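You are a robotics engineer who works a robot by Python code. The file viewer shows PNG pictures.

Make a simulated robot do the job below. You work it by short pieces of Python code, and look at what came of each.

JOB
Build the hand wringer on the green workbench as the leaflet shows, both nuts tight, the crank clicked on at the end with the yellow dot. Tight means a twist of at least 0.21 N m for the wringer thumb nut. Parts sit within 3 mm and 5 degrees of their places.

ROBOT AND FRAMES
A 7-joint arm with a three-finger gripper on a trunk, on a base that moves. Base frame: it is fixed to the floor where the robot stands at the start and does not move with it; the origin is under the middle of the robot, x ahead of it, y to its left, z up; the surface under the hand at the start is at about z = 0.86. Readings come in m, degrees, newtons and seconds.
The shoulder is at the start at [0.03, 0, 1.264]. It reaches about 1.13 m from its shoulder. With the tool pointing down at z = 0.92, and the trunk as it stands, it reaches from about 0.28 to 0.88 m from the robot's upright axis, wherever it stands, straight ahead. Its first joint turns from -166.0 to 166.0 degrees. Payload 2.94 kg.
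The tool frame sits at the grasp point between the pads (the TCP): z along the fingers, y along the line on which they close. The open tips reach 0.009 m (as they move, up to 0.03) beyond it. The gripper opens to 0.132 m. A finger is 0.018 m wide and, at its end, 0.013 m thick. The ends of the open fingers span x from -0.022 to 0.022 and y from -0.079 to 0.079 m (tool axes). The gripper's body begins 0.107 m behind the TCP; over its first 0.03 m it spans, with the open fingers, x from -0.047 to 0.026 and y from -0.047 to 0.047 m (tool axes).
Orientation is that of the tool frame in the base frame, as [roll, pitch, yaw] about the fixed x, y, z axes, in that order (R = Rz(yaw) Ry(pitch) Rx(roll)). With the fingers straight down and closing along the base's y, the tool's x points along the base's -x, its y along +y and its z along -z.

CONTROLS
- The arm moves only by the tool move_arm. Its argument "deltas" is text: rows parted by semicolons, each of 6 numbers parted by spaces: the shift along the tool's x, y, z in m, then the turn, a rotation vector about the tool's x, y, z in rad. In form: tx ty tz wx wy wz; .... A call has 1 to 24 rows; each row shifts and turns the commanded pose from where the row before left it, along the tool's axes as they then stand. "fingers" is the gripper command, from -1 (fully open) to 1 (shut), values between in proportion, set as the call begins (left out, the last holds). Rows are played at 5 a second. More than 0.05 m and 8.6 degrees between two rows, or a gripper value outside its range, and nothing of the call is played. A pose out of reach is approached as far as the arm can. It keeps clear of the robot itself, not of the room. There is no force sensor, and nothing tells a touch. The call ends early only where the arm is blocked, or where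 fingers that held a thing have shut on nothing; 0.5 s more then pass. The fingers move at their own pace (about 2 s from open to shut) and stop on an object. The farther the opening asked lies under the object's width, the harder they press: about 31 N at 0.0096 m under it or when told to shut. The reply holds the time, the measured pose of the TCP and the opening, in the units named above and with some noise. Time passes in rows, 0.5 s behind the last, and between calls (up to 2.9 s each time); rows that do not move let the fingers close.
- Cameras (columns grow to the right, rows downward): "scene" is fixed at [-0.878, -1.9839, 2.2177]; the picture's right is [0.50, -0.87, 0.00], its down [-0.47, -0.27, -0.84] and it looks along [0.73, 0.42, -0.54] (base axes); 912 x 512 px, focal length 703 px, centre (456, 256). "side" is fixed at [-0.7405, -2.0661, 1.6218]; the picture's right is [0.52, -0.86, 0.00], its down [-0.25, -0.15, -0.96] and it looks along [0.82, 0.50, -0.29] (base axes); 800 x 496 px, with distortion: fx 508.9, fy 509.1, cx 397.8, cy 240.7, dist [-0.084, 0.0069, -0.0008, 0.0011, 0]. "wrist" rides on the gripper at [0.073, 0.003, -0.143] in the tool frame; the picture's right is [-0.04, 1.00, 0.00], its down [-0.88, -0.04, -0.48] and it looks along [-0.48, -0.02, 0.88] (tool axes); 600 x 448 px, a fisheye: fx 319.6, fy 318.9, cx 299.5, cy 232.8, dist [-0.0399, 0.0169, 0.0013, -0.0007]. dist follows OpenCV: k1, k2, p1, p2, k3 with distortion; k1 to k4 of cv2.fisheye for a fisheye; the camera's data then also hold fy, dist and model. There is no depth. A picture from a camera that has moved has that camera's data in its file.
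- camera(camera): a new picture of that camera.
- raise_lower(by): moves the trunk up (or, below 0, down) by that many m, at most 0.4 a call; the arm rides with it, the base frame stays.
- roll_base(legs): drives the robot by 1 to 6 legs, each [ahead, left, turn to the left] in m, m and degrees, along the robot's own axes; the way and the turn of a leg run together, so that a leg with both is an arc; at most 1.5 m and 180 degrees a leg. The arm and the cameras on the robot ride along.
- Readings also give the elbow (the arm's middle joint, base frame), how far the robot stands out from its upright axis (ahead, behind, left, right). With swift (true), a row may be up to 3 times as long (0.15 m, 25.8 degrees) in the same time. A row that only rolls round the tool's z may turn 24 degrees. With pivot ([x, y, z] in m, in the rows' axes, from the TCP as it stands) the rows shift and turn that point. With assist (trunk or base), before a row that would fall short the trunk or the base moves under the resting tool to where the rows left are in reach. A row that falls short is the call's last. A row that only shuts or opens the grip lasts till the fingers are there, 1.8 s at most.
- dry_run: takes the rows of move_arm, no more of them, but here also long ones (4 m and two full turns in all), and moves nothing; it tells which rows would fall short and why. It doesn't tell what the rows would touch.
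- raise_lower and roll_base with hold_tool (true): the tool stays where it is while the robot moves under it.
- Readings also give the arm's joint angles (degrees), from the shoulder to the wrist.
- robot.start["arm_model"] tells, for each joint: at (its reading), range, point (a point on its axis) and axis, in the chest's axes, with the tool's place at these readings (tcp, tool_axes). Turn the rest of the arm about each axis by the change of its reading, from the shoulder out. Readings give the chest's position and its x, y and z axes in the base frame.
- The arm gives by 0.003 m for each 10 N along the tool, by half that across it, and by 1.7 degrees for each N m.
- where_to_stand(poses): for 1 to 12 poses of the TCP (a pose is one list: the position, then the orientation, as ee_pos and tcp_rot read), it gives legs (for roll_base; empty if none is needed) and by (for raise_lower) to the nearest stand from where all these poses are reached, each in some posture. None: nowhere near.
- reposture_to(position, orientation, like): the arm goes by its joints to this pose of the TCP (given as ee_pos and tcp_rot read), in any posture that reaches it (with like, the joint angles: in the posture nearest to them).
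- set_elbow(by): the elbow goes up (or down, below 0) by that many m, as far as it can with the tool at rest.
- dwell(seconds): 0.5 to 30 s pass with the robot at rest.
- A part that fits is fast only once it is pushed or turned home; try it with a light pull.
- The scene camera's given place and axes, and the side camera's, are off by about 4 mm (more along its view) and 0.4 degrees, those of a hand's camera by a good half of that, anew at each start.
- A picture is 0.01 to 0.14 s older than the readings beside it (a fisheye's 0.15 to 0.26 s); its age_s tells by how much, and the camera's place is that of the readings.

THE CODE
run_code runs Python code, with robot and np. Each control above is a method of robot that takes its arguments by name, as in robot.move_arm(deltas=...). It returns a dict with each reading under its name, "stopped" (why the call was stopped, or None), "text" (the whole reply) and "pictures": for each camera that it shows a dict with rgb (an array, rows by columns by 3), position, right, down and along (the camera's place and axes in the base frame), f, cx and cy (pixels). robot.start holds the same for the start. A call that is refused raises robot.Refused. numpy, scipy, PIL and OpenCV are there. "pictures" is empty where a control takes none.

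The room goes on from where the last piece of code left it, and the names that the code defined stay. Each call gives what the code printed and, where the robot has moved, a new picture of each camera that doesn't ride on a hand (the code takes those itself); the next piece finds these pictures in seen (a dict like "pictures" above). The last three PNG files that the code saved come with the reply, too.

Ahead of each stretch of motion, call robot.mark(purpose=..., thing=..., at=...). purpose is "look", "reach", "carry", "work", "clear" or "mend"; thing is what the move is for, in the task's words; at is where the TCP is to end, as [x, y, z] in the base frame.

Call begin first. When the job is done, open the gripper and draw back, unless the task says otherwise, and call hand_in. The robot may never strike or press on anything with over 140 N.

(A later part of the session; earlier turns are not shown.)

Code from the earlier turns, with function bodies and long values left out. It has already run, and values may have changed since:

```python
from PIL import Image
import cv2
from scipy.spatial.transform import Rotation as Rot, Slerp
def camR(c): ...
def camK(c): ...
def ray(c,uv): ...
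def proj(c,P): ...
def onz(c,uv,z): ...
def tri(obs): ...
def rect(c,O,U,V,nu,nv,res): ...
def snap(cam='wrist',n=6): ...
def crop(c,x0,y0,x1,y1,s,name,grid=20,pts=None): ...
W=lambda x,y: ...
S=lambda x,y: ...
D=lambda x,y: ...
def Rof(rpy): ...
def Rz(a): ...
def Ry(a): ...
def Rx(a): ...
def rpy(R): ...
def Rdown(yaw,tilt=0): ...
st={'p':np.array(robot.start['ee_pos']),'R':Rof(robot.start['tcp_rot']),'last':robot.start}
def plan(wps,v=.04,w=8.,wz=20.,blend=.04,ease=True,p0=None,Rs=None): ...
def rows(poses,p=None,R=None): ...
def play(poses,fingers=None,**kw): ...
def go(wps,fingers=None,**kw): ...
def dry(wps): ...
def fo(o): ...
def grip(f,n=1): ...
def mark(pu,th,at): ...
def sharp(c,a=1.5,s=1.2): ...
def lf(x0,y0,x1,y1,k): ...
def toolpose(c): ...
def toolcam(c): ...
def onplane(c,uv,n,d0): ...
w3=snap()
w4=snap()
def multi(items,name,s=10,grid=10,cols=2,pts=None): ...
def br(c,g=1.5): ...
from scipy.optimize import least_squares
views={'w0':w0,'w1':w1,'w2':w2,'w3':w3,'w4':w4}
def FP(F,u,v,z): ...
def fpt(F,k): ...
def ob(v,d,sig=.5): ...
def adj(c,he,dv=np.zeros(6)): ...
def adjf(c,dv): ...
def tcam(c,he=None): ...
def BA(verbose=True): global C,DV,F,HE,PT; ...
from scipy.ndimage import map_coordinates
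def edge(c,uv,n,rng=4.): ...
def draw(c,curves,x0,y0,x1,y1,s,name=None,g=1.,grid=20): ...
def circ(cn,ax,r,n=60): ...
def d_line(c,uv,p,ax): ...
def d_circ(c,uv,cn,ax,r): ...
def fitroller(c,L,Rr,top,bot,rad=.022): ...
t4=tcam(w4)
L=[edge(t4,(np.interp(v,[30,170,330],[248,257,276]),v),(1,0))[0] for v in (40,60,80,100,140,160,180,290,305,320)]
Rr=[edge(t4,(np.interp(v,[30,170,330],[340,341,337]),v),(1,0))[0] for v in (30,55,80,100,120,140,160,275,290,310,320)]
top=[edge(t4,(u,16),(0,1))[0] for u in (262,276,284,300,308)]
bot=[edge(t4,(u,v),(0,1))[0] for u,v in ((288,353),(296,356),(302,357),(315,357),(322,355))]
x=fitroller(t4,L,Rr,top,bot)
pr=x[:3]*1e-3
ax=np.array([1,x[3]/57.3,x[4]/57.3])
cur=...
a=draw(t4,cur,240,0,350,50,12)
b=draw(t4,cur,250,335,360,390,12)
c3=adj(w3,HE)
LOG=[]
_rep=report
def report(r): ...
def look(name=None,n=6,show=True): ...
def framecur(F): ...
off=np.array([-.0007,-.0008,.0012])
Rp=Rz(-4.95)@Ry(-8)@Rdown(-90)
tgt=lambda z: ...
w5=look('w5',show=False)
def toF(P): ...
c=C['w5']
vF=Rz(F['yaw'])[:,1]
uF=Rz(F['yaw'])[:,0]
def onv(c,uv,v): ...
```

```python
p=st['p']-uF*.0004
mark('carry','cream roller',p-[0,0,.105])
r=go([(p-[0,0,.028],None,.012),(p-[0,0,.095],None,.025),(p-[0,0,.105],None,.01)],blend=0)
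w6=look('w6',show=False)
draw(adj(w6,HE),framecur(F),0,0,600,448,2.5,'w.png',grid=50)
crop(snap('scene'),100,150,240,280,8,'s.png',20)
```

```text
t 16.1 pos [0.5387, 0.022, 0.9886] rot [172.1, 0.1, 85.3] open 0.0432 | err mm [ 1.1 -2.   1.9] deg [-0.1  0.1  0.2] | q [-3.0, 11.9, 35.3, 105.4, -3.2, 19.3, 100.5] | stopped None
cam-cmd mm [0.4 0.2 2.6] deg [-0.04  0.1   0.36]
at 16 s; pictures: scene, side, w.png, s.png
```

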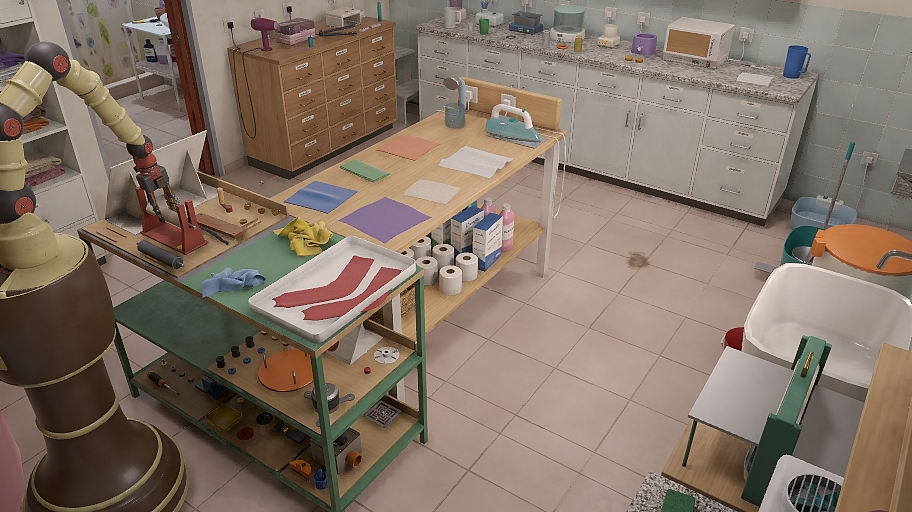

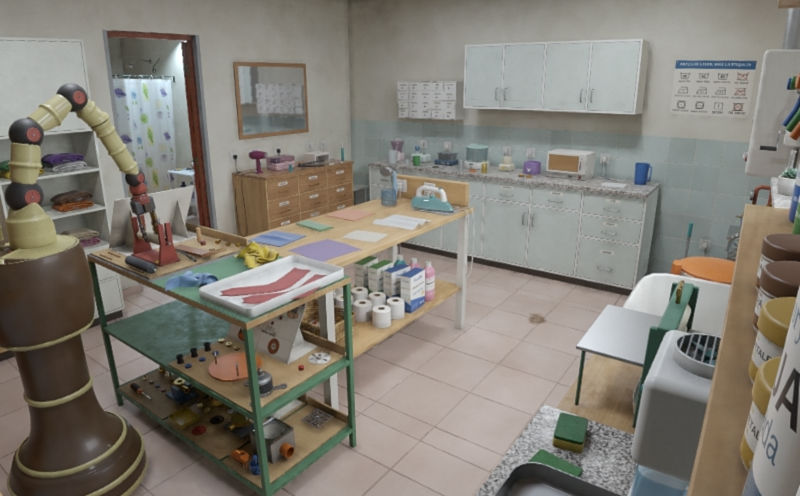

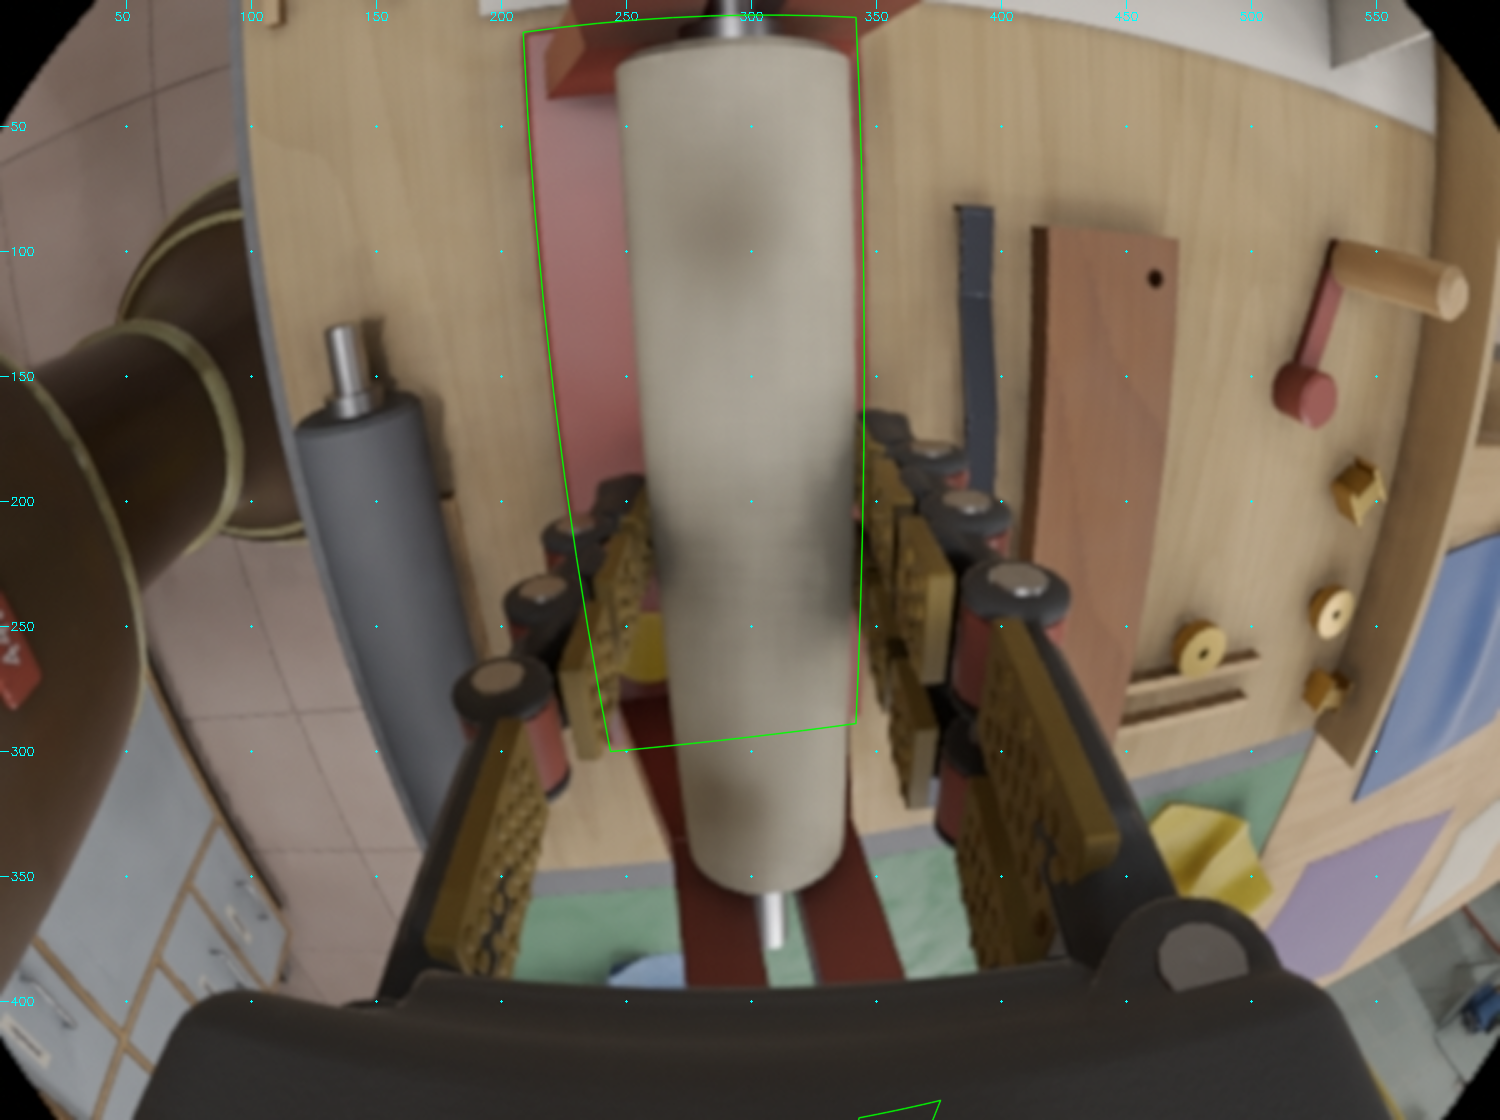

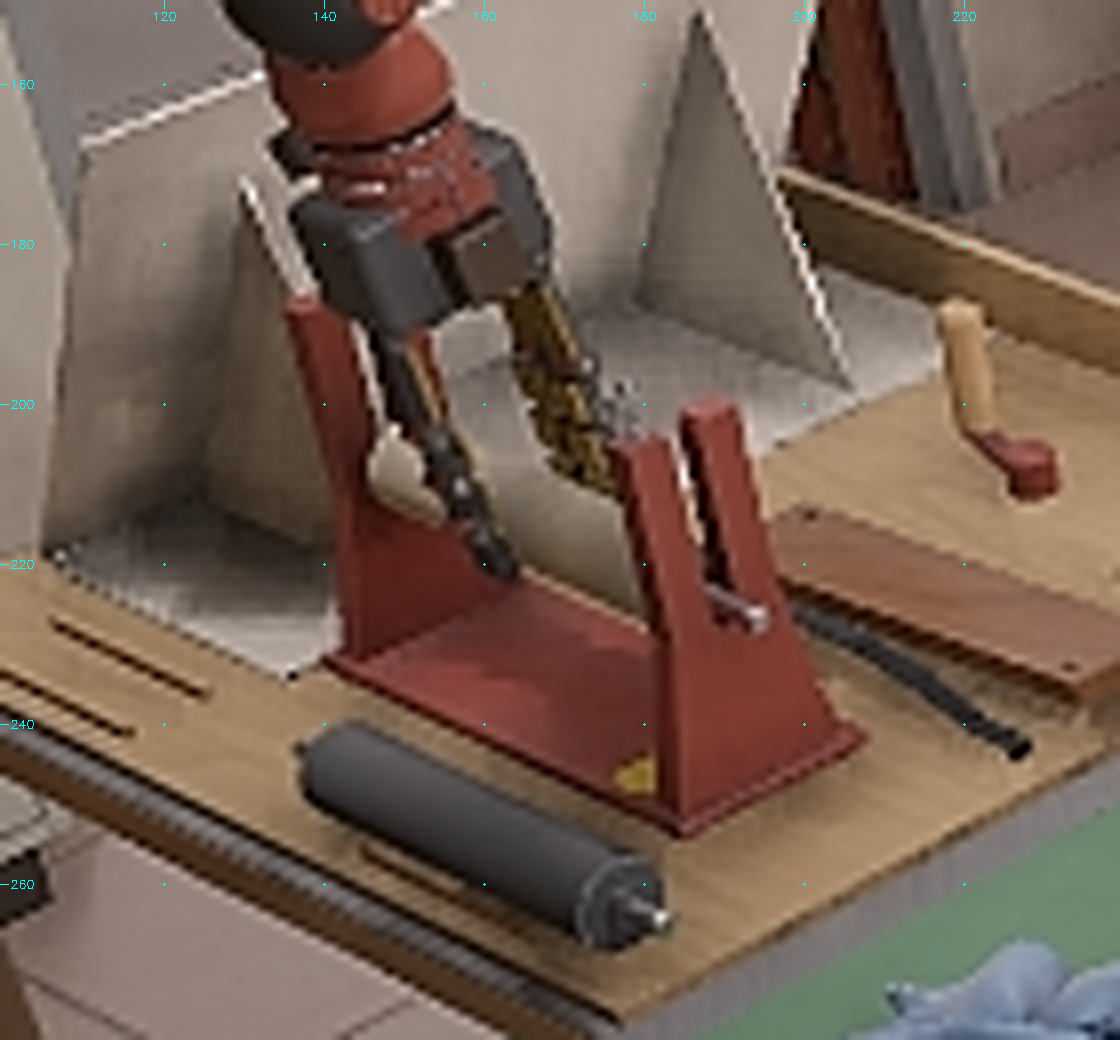

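```python
ob('w6',{'hole':W(1155,278),'barc':W(1179,239),'hub':W(1318,402),'handle':W(1452,294),'nutB':W(1336,614),'nutA':W(1204,653),'greyL':W(340,329)})
ob('w6',{'-bw,bl,zb':W(526,32),'bw,bl,zb':W(858,17),'bw,-bl,zb':W(858,723)},1.)
ob('w5',{'greyL':W(423,290)});ob('w0',{'greyR':(86.5,125)},.8);ob('w4',{'greyR':(254,280)},.8)
BA(False);print(PT['greyL'],PT['greyR'],np.linalg.norm(PT['greyL']-PT['greyR']))
gl,gr=onz(C['w0'],(215.7,113.3),.895),onz(C['w0'],(86.5,125),.895);print(gl,gr)
c2=(gl+gr)/2;y2=-np.degrees(np.arctan2(gl[0]-gr[0],gl[1]-gr[1]));print(c2,y2)
Rg2=Rdown(-90+y2)
mark('clear','cream roller',st['p']+[0,0,.06])
r=grip(fo(.064))
w6b=look(show=False)
mark('reach','grey roller',c2+[0,0,.016])
p=st['p']
r=go([(p-st['R'][:,2]*.065,None,.03),([.44,.005,1.05],Rg2),(c2+[0,0,.085],Rg2)],blend=.025)
w7=look('w7')
```

```text
{'cx': (0.54, 0.86), 'cy': (0.0213, 0.86), 'yaw': (-4.7772, 0.17), 'zt': (1.0597, 1.91), 'a': (0.1069, 0.5), 'b': (0.1223, 0.56), 'w': (0.0286, 0.19), 'm': (0.009, 0.15), 's': (0.017, 0.33), 'zs': (1.088, 1.87), 'bl': (0.1299, 0.81), 'bw': (0.0496, 0.51), 'zb': (0.8874, 2.64)}
HE [-0.5691  0.6355  0.6335  0.3136 -0.1427  0.1236] [0.7925 0.8347 1.7339 0.0858 0.095  0.1563]
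  resid w0 -bw,-bl,zb [-1.0115 -0.2298]
  resid w6 bw,-bl,zb [-0.1517 -1.0247]
[0.4304 0.0769 0.8973] [ 0.4092 -0.1672  0.9078] 0.24520344278000872
[0.4311 0.0766 0.895 ] [ 0.4098 -0.1779  0.895 ]
[ 0.4205 -0.0506  0.895 ] -4.77230073174597
t 17.0 pos [0.5363, 0.0218, 0.9888] rot [172.1, 0.1, 85.3] open 0.0636 | err mm [-1.3 -2.2  2.1] deg [-0.1  0.1  0.2] | q [-3.0, 12.0, 35.3, 105.3, -3.3, 19.4, 100.8] | stopped None
cam-cmd mm [-0.5 -1.1  1. ] deg [-0.11  0.12  0.32]
t 19.7 pos [0.4211, -0.0523, 0.9804] rot [-179.8, 0.0, 85.2] open 0.0636 | err mm [ 0.6 -1.7  0.4] deg [ 0.   0.2 -0. ] | q [7.7, 5.1, 38.1, 115.7, 0.0, 21.1, 87.0] | stopped None
cam-cmd mm [1.5 0.5 1.7] deg [-0.07  0.22  0.11]
at 20 s; pictures: scene, side, w.png
```

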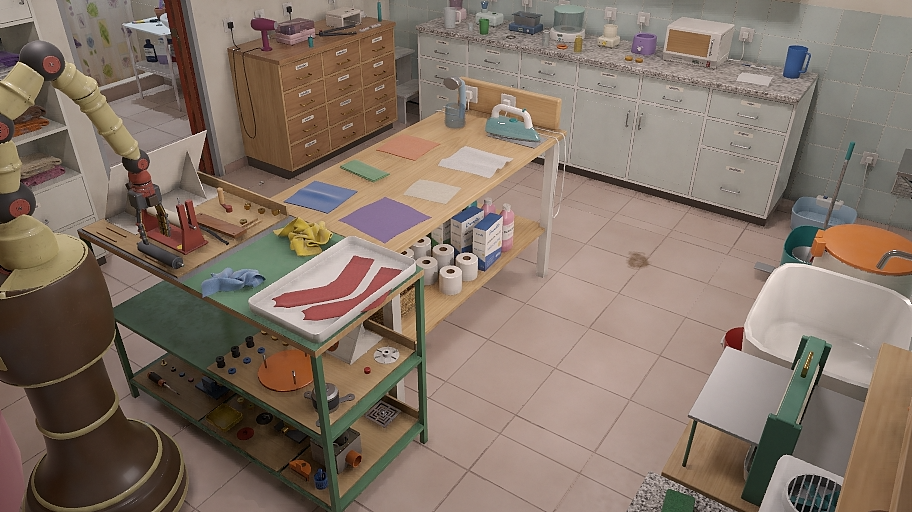

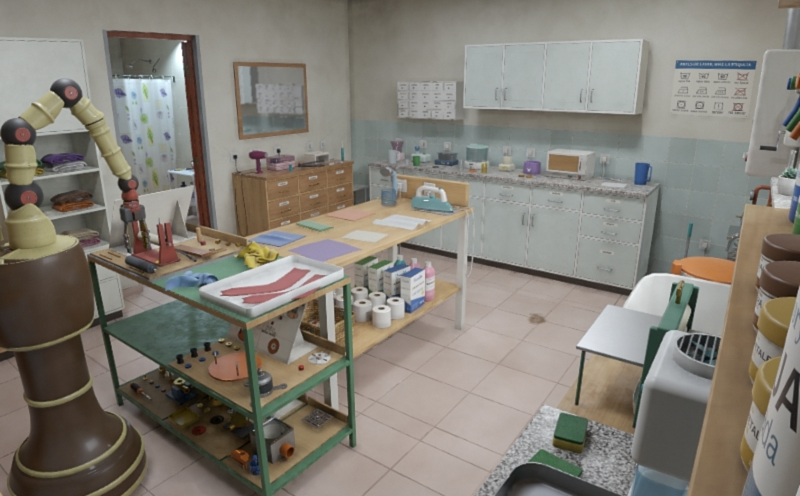

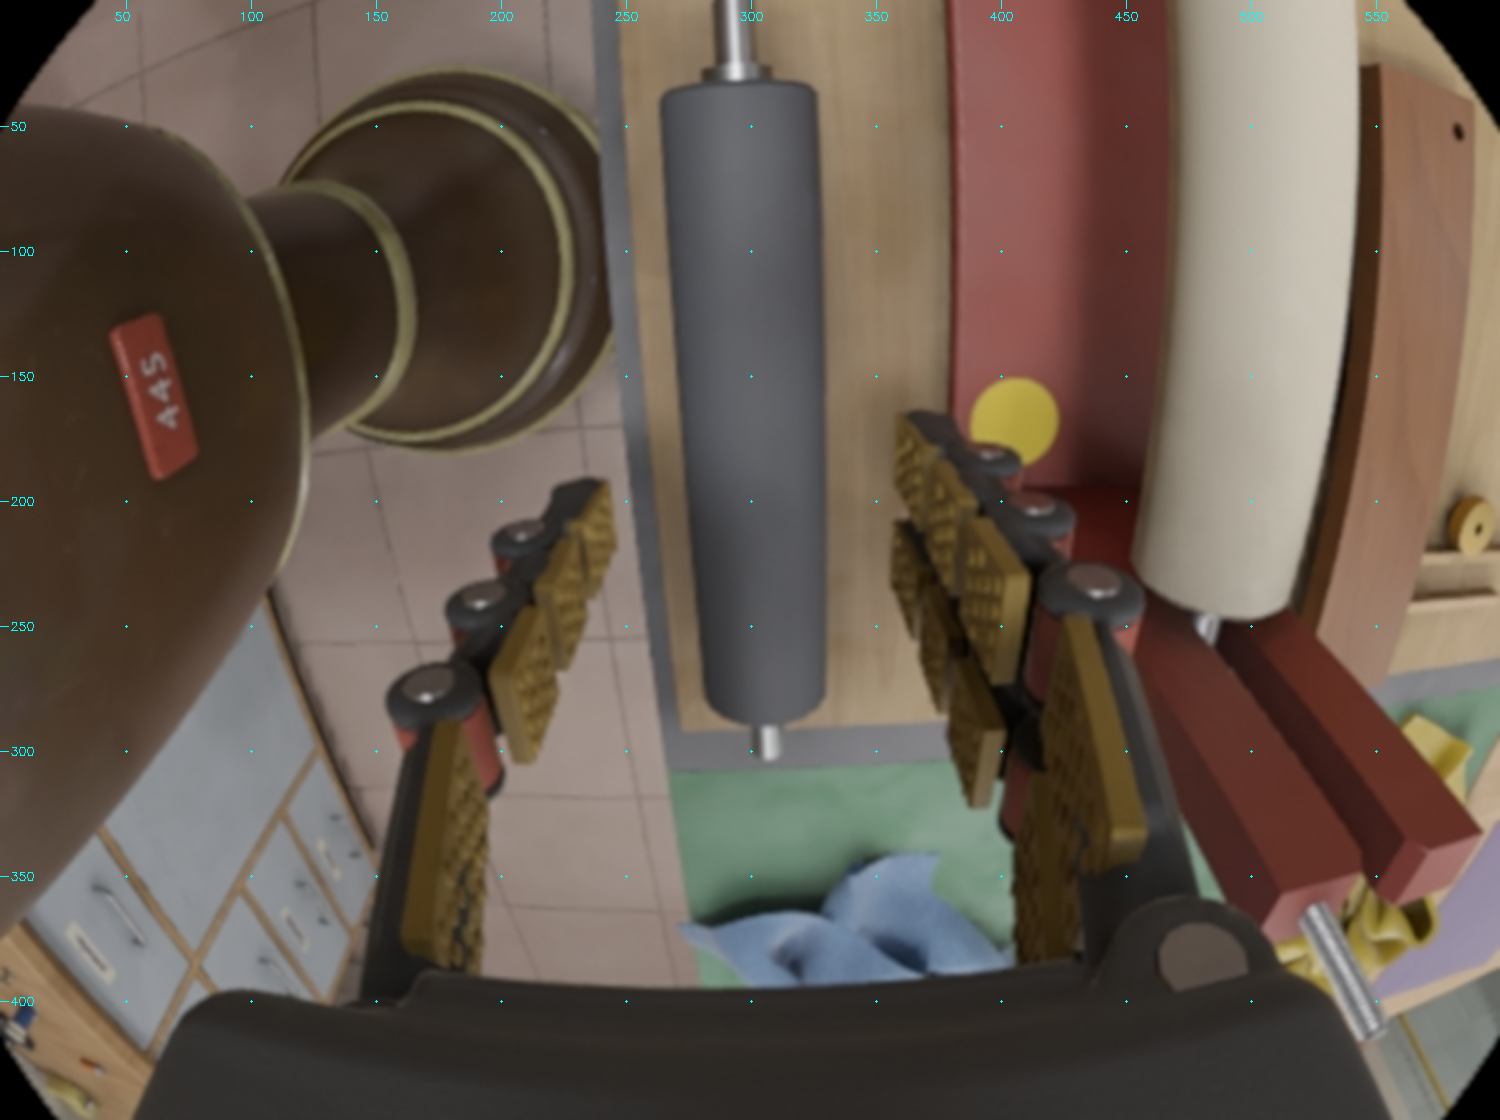

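```python
draw(adj(w7,HE),framecur(F),490,320,600,425,12,'a.png',1.3,10)
c=adj(w7,HE)
for u in [(267.5,100),(329.5,100),(280,260),(330.5,260)]: print(onz(c,edge(c,u,(1,0))[0],.895))
print(onz(c,edge(c,(296,32),(0,1))[0],.917),onz(c,edge(c,(314,289),(0,1))[0],.916))
Lc=[edge(c,u,(1,0))[0] for u in [(468,20),(467.5,80),(463.5,140),(456,200)]];Rc=[edge(c,u,(1,0))[0] for u in [(543,40),(542,90),(535,150),(524,205)]]
s=least_squares(lambda x:(np.abs(d_line(c,Lc+Rc,FP(F,x[0],0,x[1]),vF))-.022)*1e3,[0,.97]);print(s.x,s.fun)
print(edge(w6,(300,357),(0,1))[0],edge(w6b,(300,357),(0,1))[0],edge(w6,(270,16),(0,1))[0],edge(w6b,(270,16),(0,1))[0])
```

```text
[0.4048 0.0051 0.895 ]
[ 0.4483 -0.0005  0.895 ]
[ 0.3937 -0.1283  0.895 ]
[ 0.4371 -0.1336  0.895 ]
[0.4318 0.0494 0.917 ] [ 0.4211 -0.1466  0.916 ]
[0.0082 0.9628] [-0.7041 -0.6317 -0.6413  1.8663 -0.2763 -0.1425  0.1865  0.1188]
[300.     357.2457] [300.     353.0865] [270.      19.3396] [270.      19.5111]
at 20 s; pictures: a.png
```

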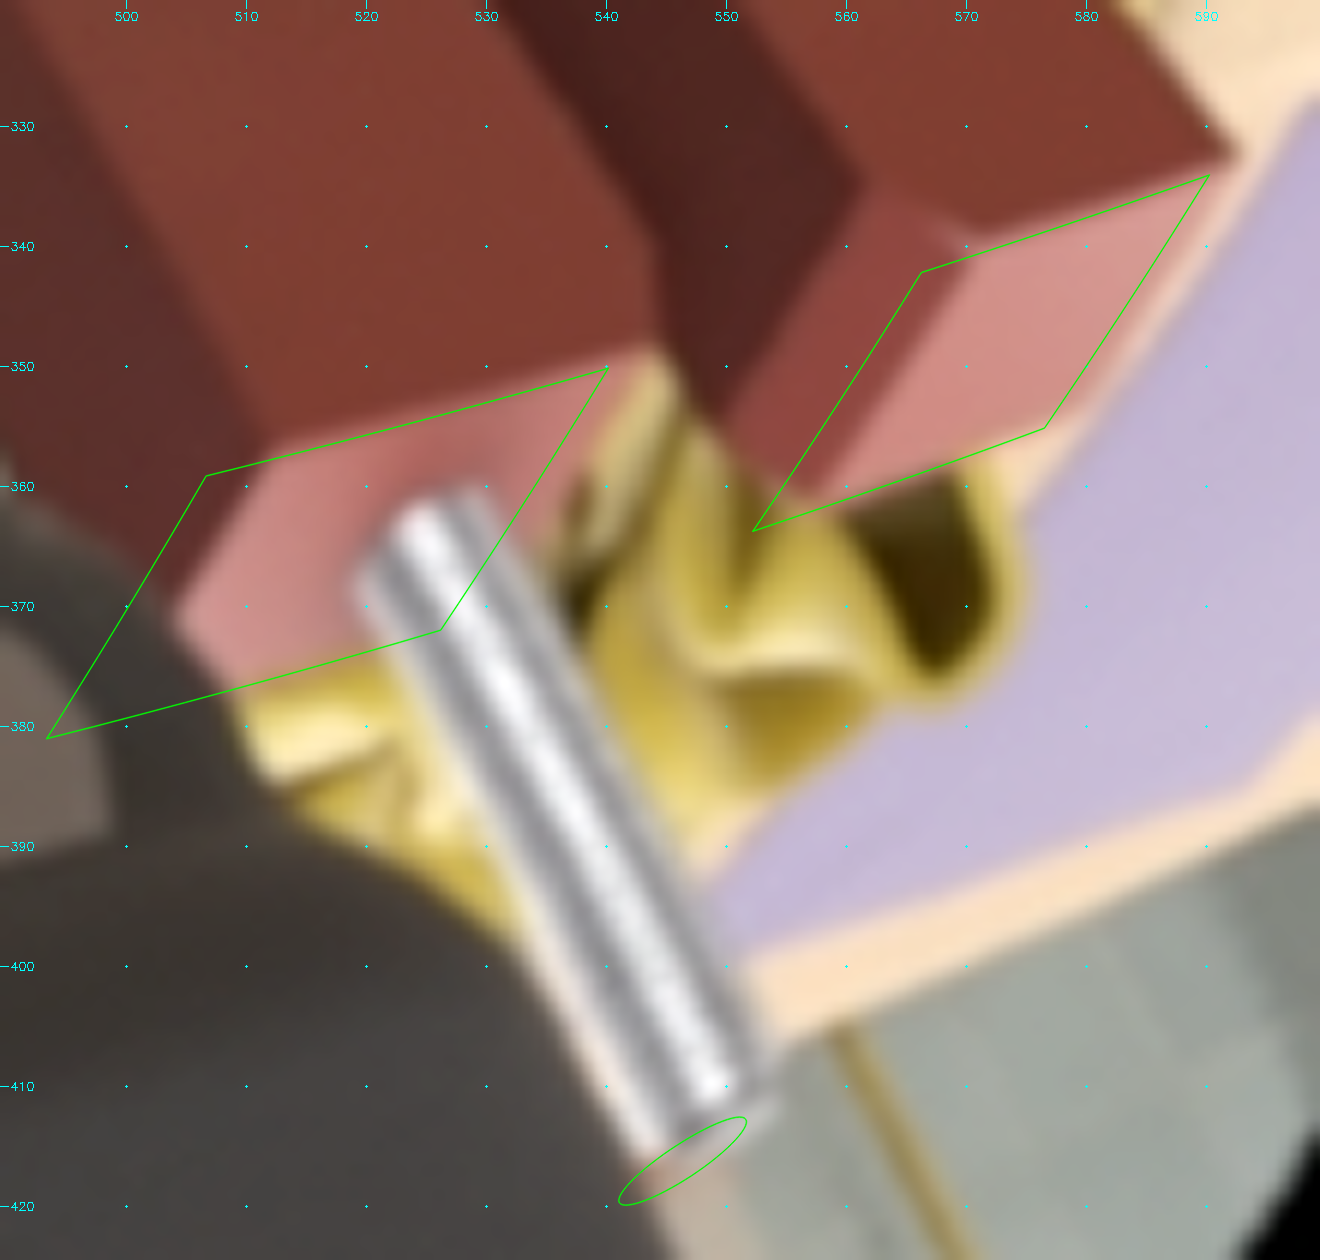

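```python
ob('w7',{'-w,-a,zt':(512,356.7),'-m,-a,zt':(544.3,347.8),'m,-a,zt':(571,339.3),'w,-a,zt':(593.3,332.3),'m,-b,zt':(557.3,362),'-s,-c,zs':(548.3,413),'hole':W(1458,132),'nutA':W(1478,528),'dot':W(1015,420)},.7)
BA(False);print(DV['w7'])
pg2=np.array([st['p'][0],-.0496,.9105])
mark('reach','grey roller',pg2)
r=go([(pg2,None)],v=.03)
r=grip(fo(.03))
w8=look(show=False)
mark('carry','grey roller',FP(F,0,0,1.03))
off=np.array([-.0005,-.001,.0016])
Rp=Rdown(-90+F['yaw']-.2)
r=go([(pg2+[0,0,.07],None,.035),([.44,.0223,1.13],Rp),(FP(F,0,0,1.132)-off,Rp,.035),(FP(F,0,0,1.094)-off,Rp,.02)],blend=.035)
w9=look('w9',show=False)
draw(adj(w9,HE),framecur(F),0,0,600,448,2.5,'w.png',grid=50)
draw(adj(w9,HE),framecur(F),210,0,380,70,8,'a.png',1.3,10);draw(adj(w9,HE),framecur(F),250,310,370,390,10,'b.png',1.3,10);
```

```text
{'cx': (0.5402, 0.82), 'cy': (0.0216, 0.8), 'yaw': (-4.6478, 0.16), 'zt': (1.0595, 1.87), 'a': (0.1066, 0.39), 'b': (0.122, 0.44), 'w': (0.0285, 0.16), 'm': (0.0091, 0.14), 's': (0.0174, 0.29), 'zs': (1.0872, 1.84), 'bl': (0.1297, 0.74), 'bw': (0.0495, 0.49), 'zb': (0.8873, 2.58)}
HE [-0.8029  0.1546  1.2126  0.2911 -0.1149  0.0452] [0.7514 0.7628 1.753  0.0797 0.0873 0.1436]
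  resid w6 bw,-bl,zb [-0.007  -1.0735]
  resid w7 m,-b,zt [-1.1501 -0.2077]
  resid w7 -s,-c,zs [ 1.5774 -0.0756]
[-1.3098 -0.4056  0.259   0.0123  0.0207  0.0108]
t 21.0 pos [0.4192, -0.0503, 0.9118] rot [-179.7, 0.0, 85.2] open 0.0636 | err mm [-1.3 -0.7  1.3] deg [ 0.   0.3 -0. ] | q [7.5, 12.5, 42.9, 111.6, 0.0, 13.1, 87.1] | stopped None
t 22.2 pos [0.4198, -0.051, 0.9116] rot [-179.7, 0.1, 85.2] open 0.0437 | err mm [-0.7 -1.4  1.1] deg [-0.1  0.3 -0. ] | q [7.5, 12.5, 42.8, 111.5, -0.1, 13.1, 87.3] | stopped None
cam-cmd mm [-0.1 -0.4  2.3] deg [-0.08  0.32  0.11]
t 25.5 pos [0.5382, 0.0216, 1.0934] rot [-179.7, 0.1, 85.2] open 0.0437 | err mm [-2.5 -1.   1. ] deg [-0.1  0.3  0. ] | q [-2.3, 8.5, 27.2, 102.3, 0.0, 42.2, 97.1] | stopped None
cam-cmd mm [-1.8  0.6  0.4] deg [-0.08  0.41  0.24]
at 26 s; pictures: scene, side, w.png, a.png, b.png
```

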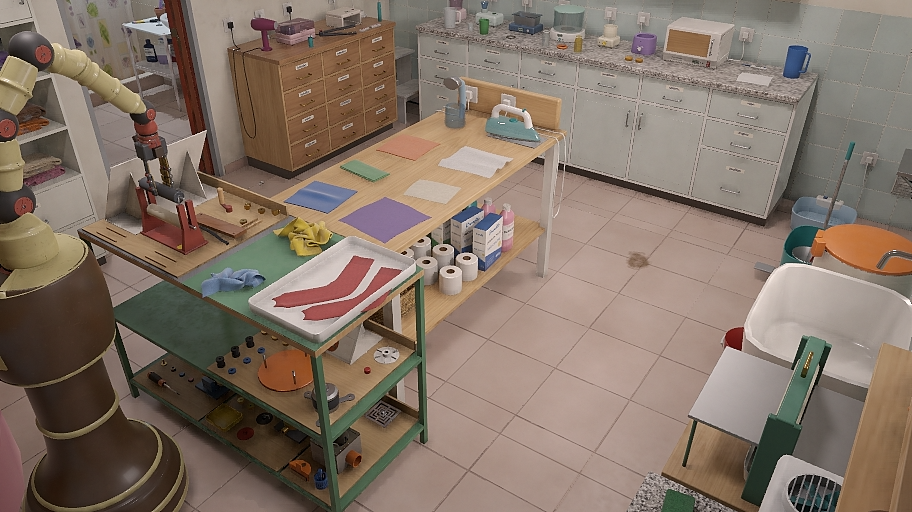

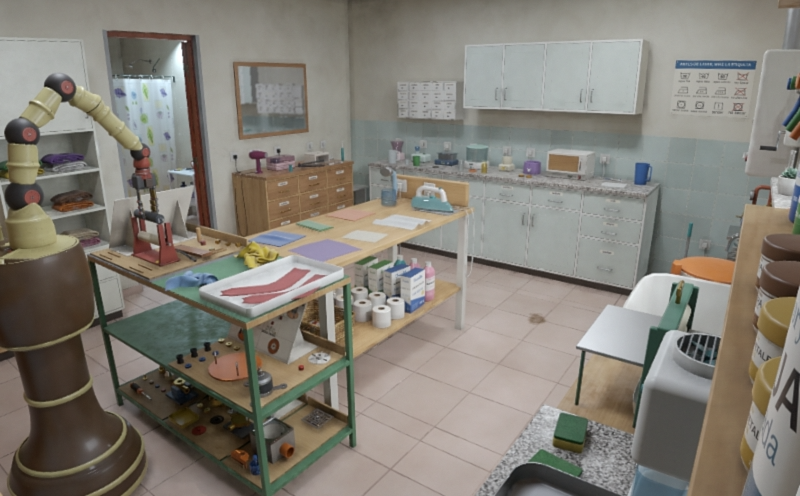

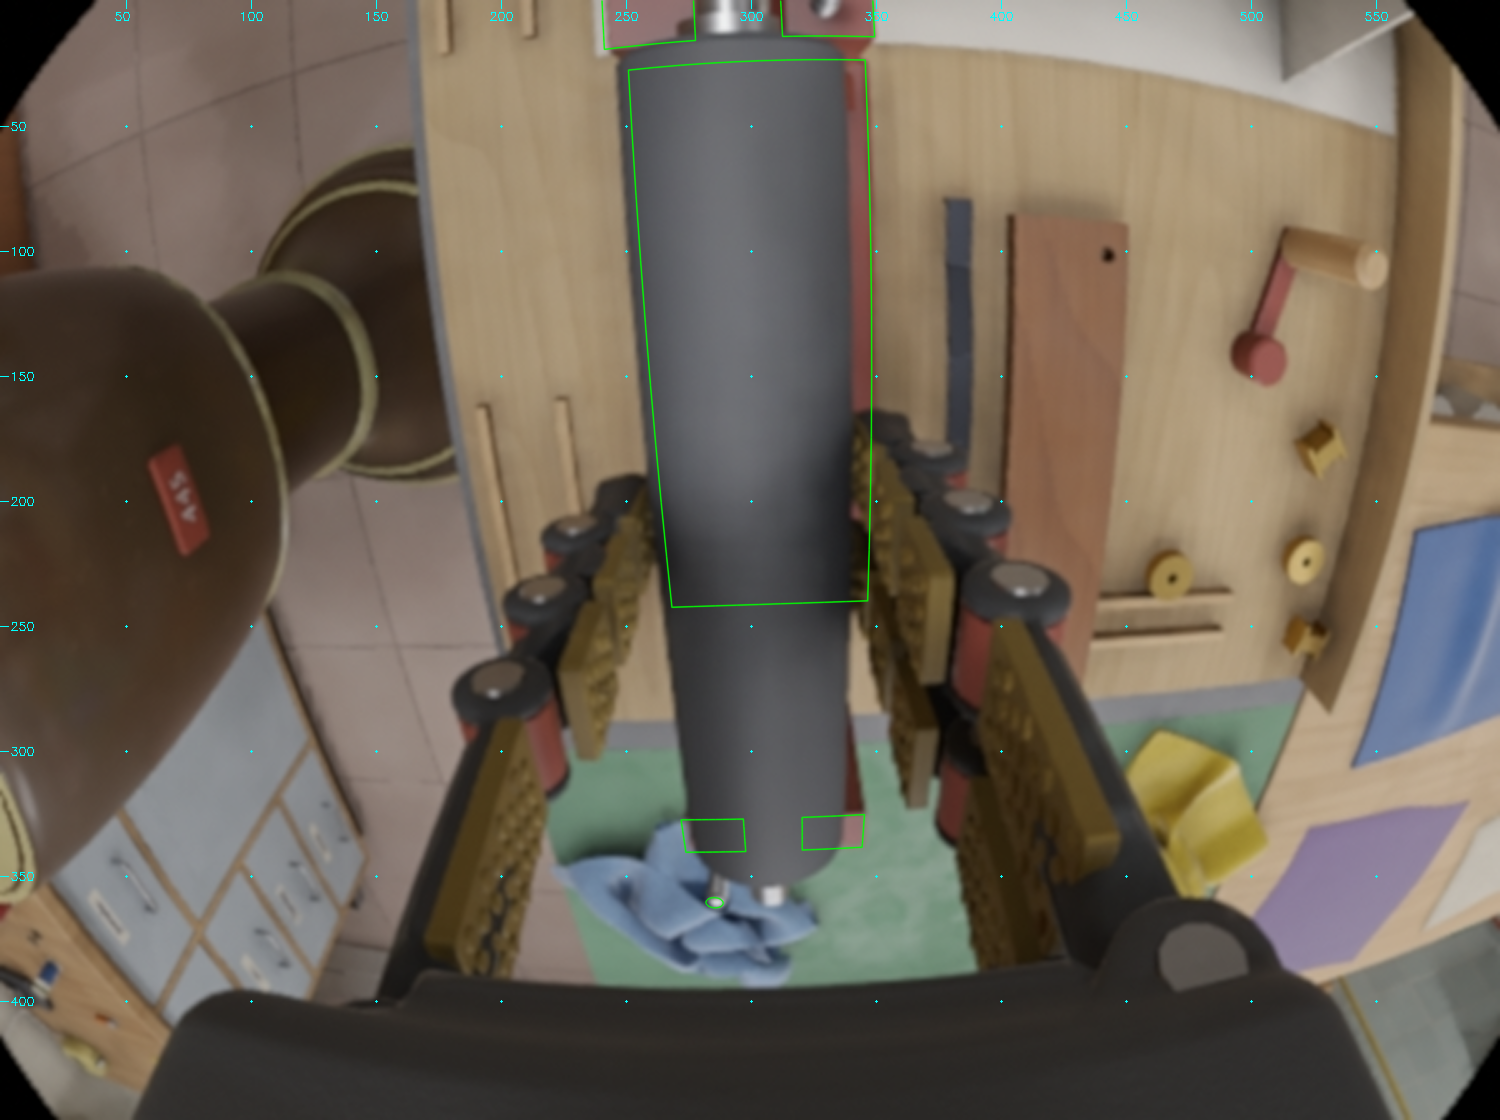

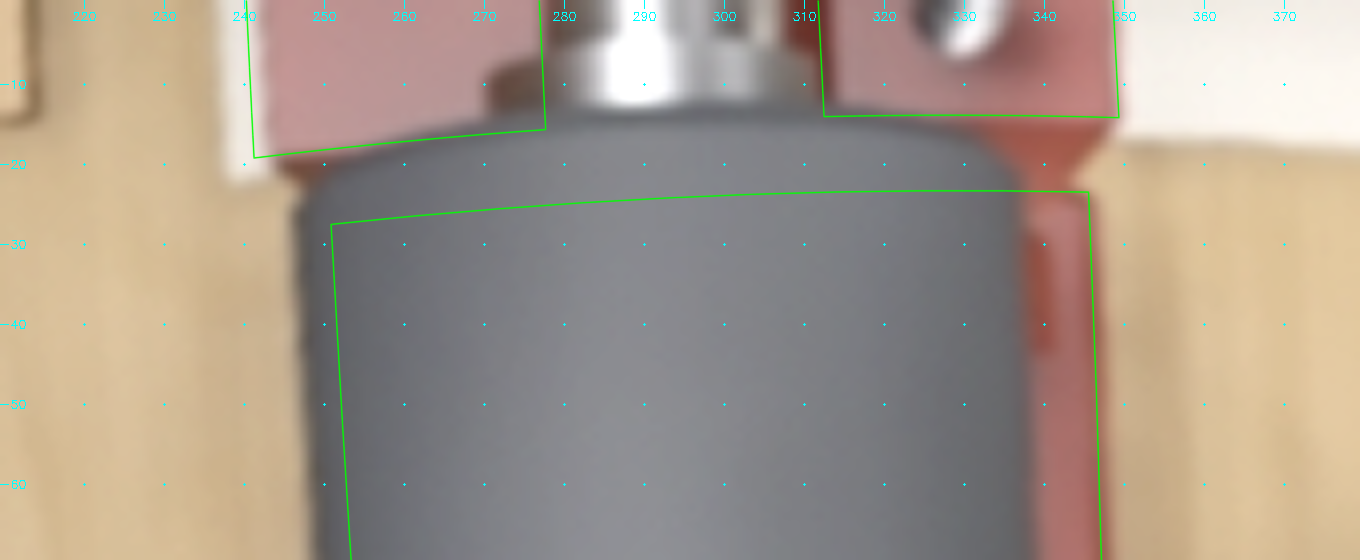

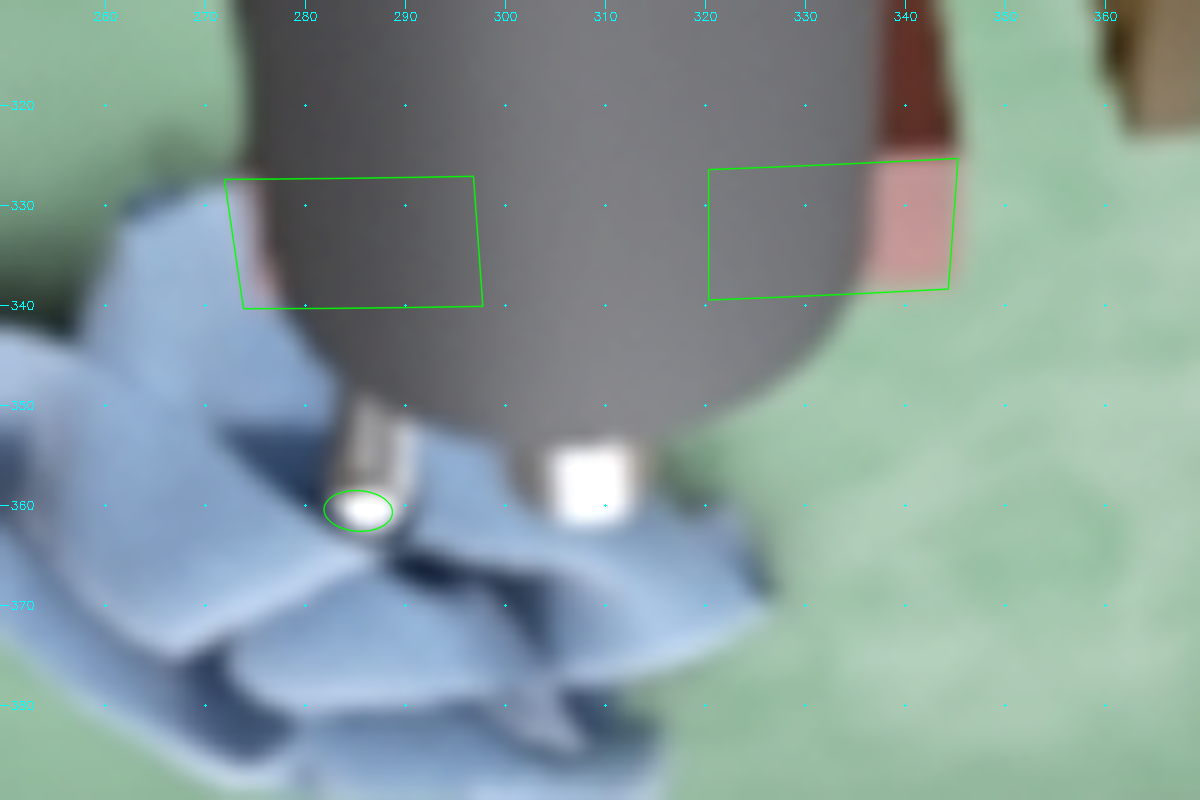

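```python
ob('w9',{'-w,a,zt':(242.7,19.3),'w,a,zt':(350,14.5),'-s,-c,zs':(286,360.3),'w,-a,zt':(346,324.5),'w,-b,zt':(345.3,338),'-w,-a,zt':(273,326.7),'hole':W(1108,255),'barc':W(1129,223),'hub':W(1268,364),'handle':W(1371,267),'nutB':W(1306,562),'nutA':W(1172,578)})
BA(False);print(DV['w9'])
t=tcam(w9)
L=[edge(t,(np.interp(v,[30,170,330],[247,257,276]),v),(1,0))[0] for v in (40,60,80,100,140,160,180,290,305,320)]
Rr=[edge(t,(np.interp(v,[30,170,330],[338,340,337]),v),(1,0),3)[0] for v in (55,80,100,120,140,160,275,290,310,320)]
top=[edge(t,(u,14),(0,1))[0] for u in (262,276,284,300,308)]
bot=[edge(t,(u,v),(0,1))[0] for u,v in ((292,352),(296,353),(308,354),(320,352),(325,350))]
x=fitroller(t,L,Rr,top,bot)
pr=x[:3]*1e-3;ax=np.array([1,x[3]/57.3,x[4]/57.3])
c=C['w9']
for s_ in (.1055,0,-.1055): print(toF(c['tp']+c['tR']@(pr+ax*s_)))
c=C['w7'];vF=Rz(F['yaw'])[:,1];uF=Rz(F['yaw'])[:,0]
s=least_squares(lambda x:(np.abs(d_line(c,Lc[:3]+Rc,FP(F,0,0,x[0]),vF))-.022)*1e3,[.97]);print(s.x,s.fun)
```

```text
{'cx': (0.5403, 0.77), 'cy': (0.0213, 0.77), 'yaw': (-4.6519, 0.15), 'zt': (1.059, 1.8), 'a': (0.1066, 0.37), 'b': (0.1221, 0.42), 'w': (0.0285, 0.14), 'm': (0.0091, 0.14), 's': (0.0175, 0.25), 'zs': (1.0867, 1.79), 'bl': (0.1299, 0.72), 'bw': (0.0496, 0.48), 'zb': (0.8863, 2.47)}
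HE [-0.9693  0.0463  1.4294  0.2819 -0.0926  0.0596] [0.7328 0.7528 1.738  0.0778 0.0833 0.1425]
  resid w7 m,-b,zt [-1.1951 -0.1862]
  resid w7 -s,-c,zs [1.5262 0.004 ]
[-0.3765 -0.0598  0.4244 -0.0312 -0.0409 -0.0334]
[ 0.2908 -0.1373 19.5889 -0.0192  0.0088 98.8164] [-0.1  0.1  0.   0.1  0.1 -0.1 -0.   0.1 -0.3  0.   0.2 -0.   0.  -0.  -0.2 -0.2 -0.2  2.1 -0.1 -0.1  0.  -0.1 -0.2 -0.2  3.   0.   0.2  0.2 -0.5 -0.1]
[-0.0022  0.1074  1.0733]
[-0.0022  0.0019  1.0736]
[-0.0022 -0.1036  1.0739]
[0.9703] [-1.9978 -1.8695 -1.8194 -1.2022 -1.1233 -0.8692 -0.9904]
at 26 s; pictures: none, as the robot has not moved
```

```python
p=st['p']+uF*.0021-vF*.0017
mark('carry','grey roller',p-[0,0,.06])
r=go([(p-[0,0,.002],None,.004),(p-[0,0,.025],None,.012),(p-[0,0,.052],None,.02),(p-[0,0,.061],None,.01)],blend=0)
w10=look('w10',show=False)
draw(adj(w10,HE),framecur(F),0,0,600,448,2.5,'w.png',grid=50)
crop(br(sharp(w10),1.2),470,150,590,310,8,'a.png',10)
```

```text
t 27.4 pos [0.5411, 0.02, 1.0314] rot [-179.6, 0.3, 85.2] open 0.0437 | err mm [-1.5 -0.7  0. ] deg [-0.3  0.4  0. ] | q [-2.1, 13.1, 30.4, 101.1, -0.1, 35.6, 96.9] | stopped None
cam-cmd mm [-0.8 -0.4  2.1] deg [-0.19  0.46  0.15]
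at 27 s; pictures: scene, side, w.png, a.png
```

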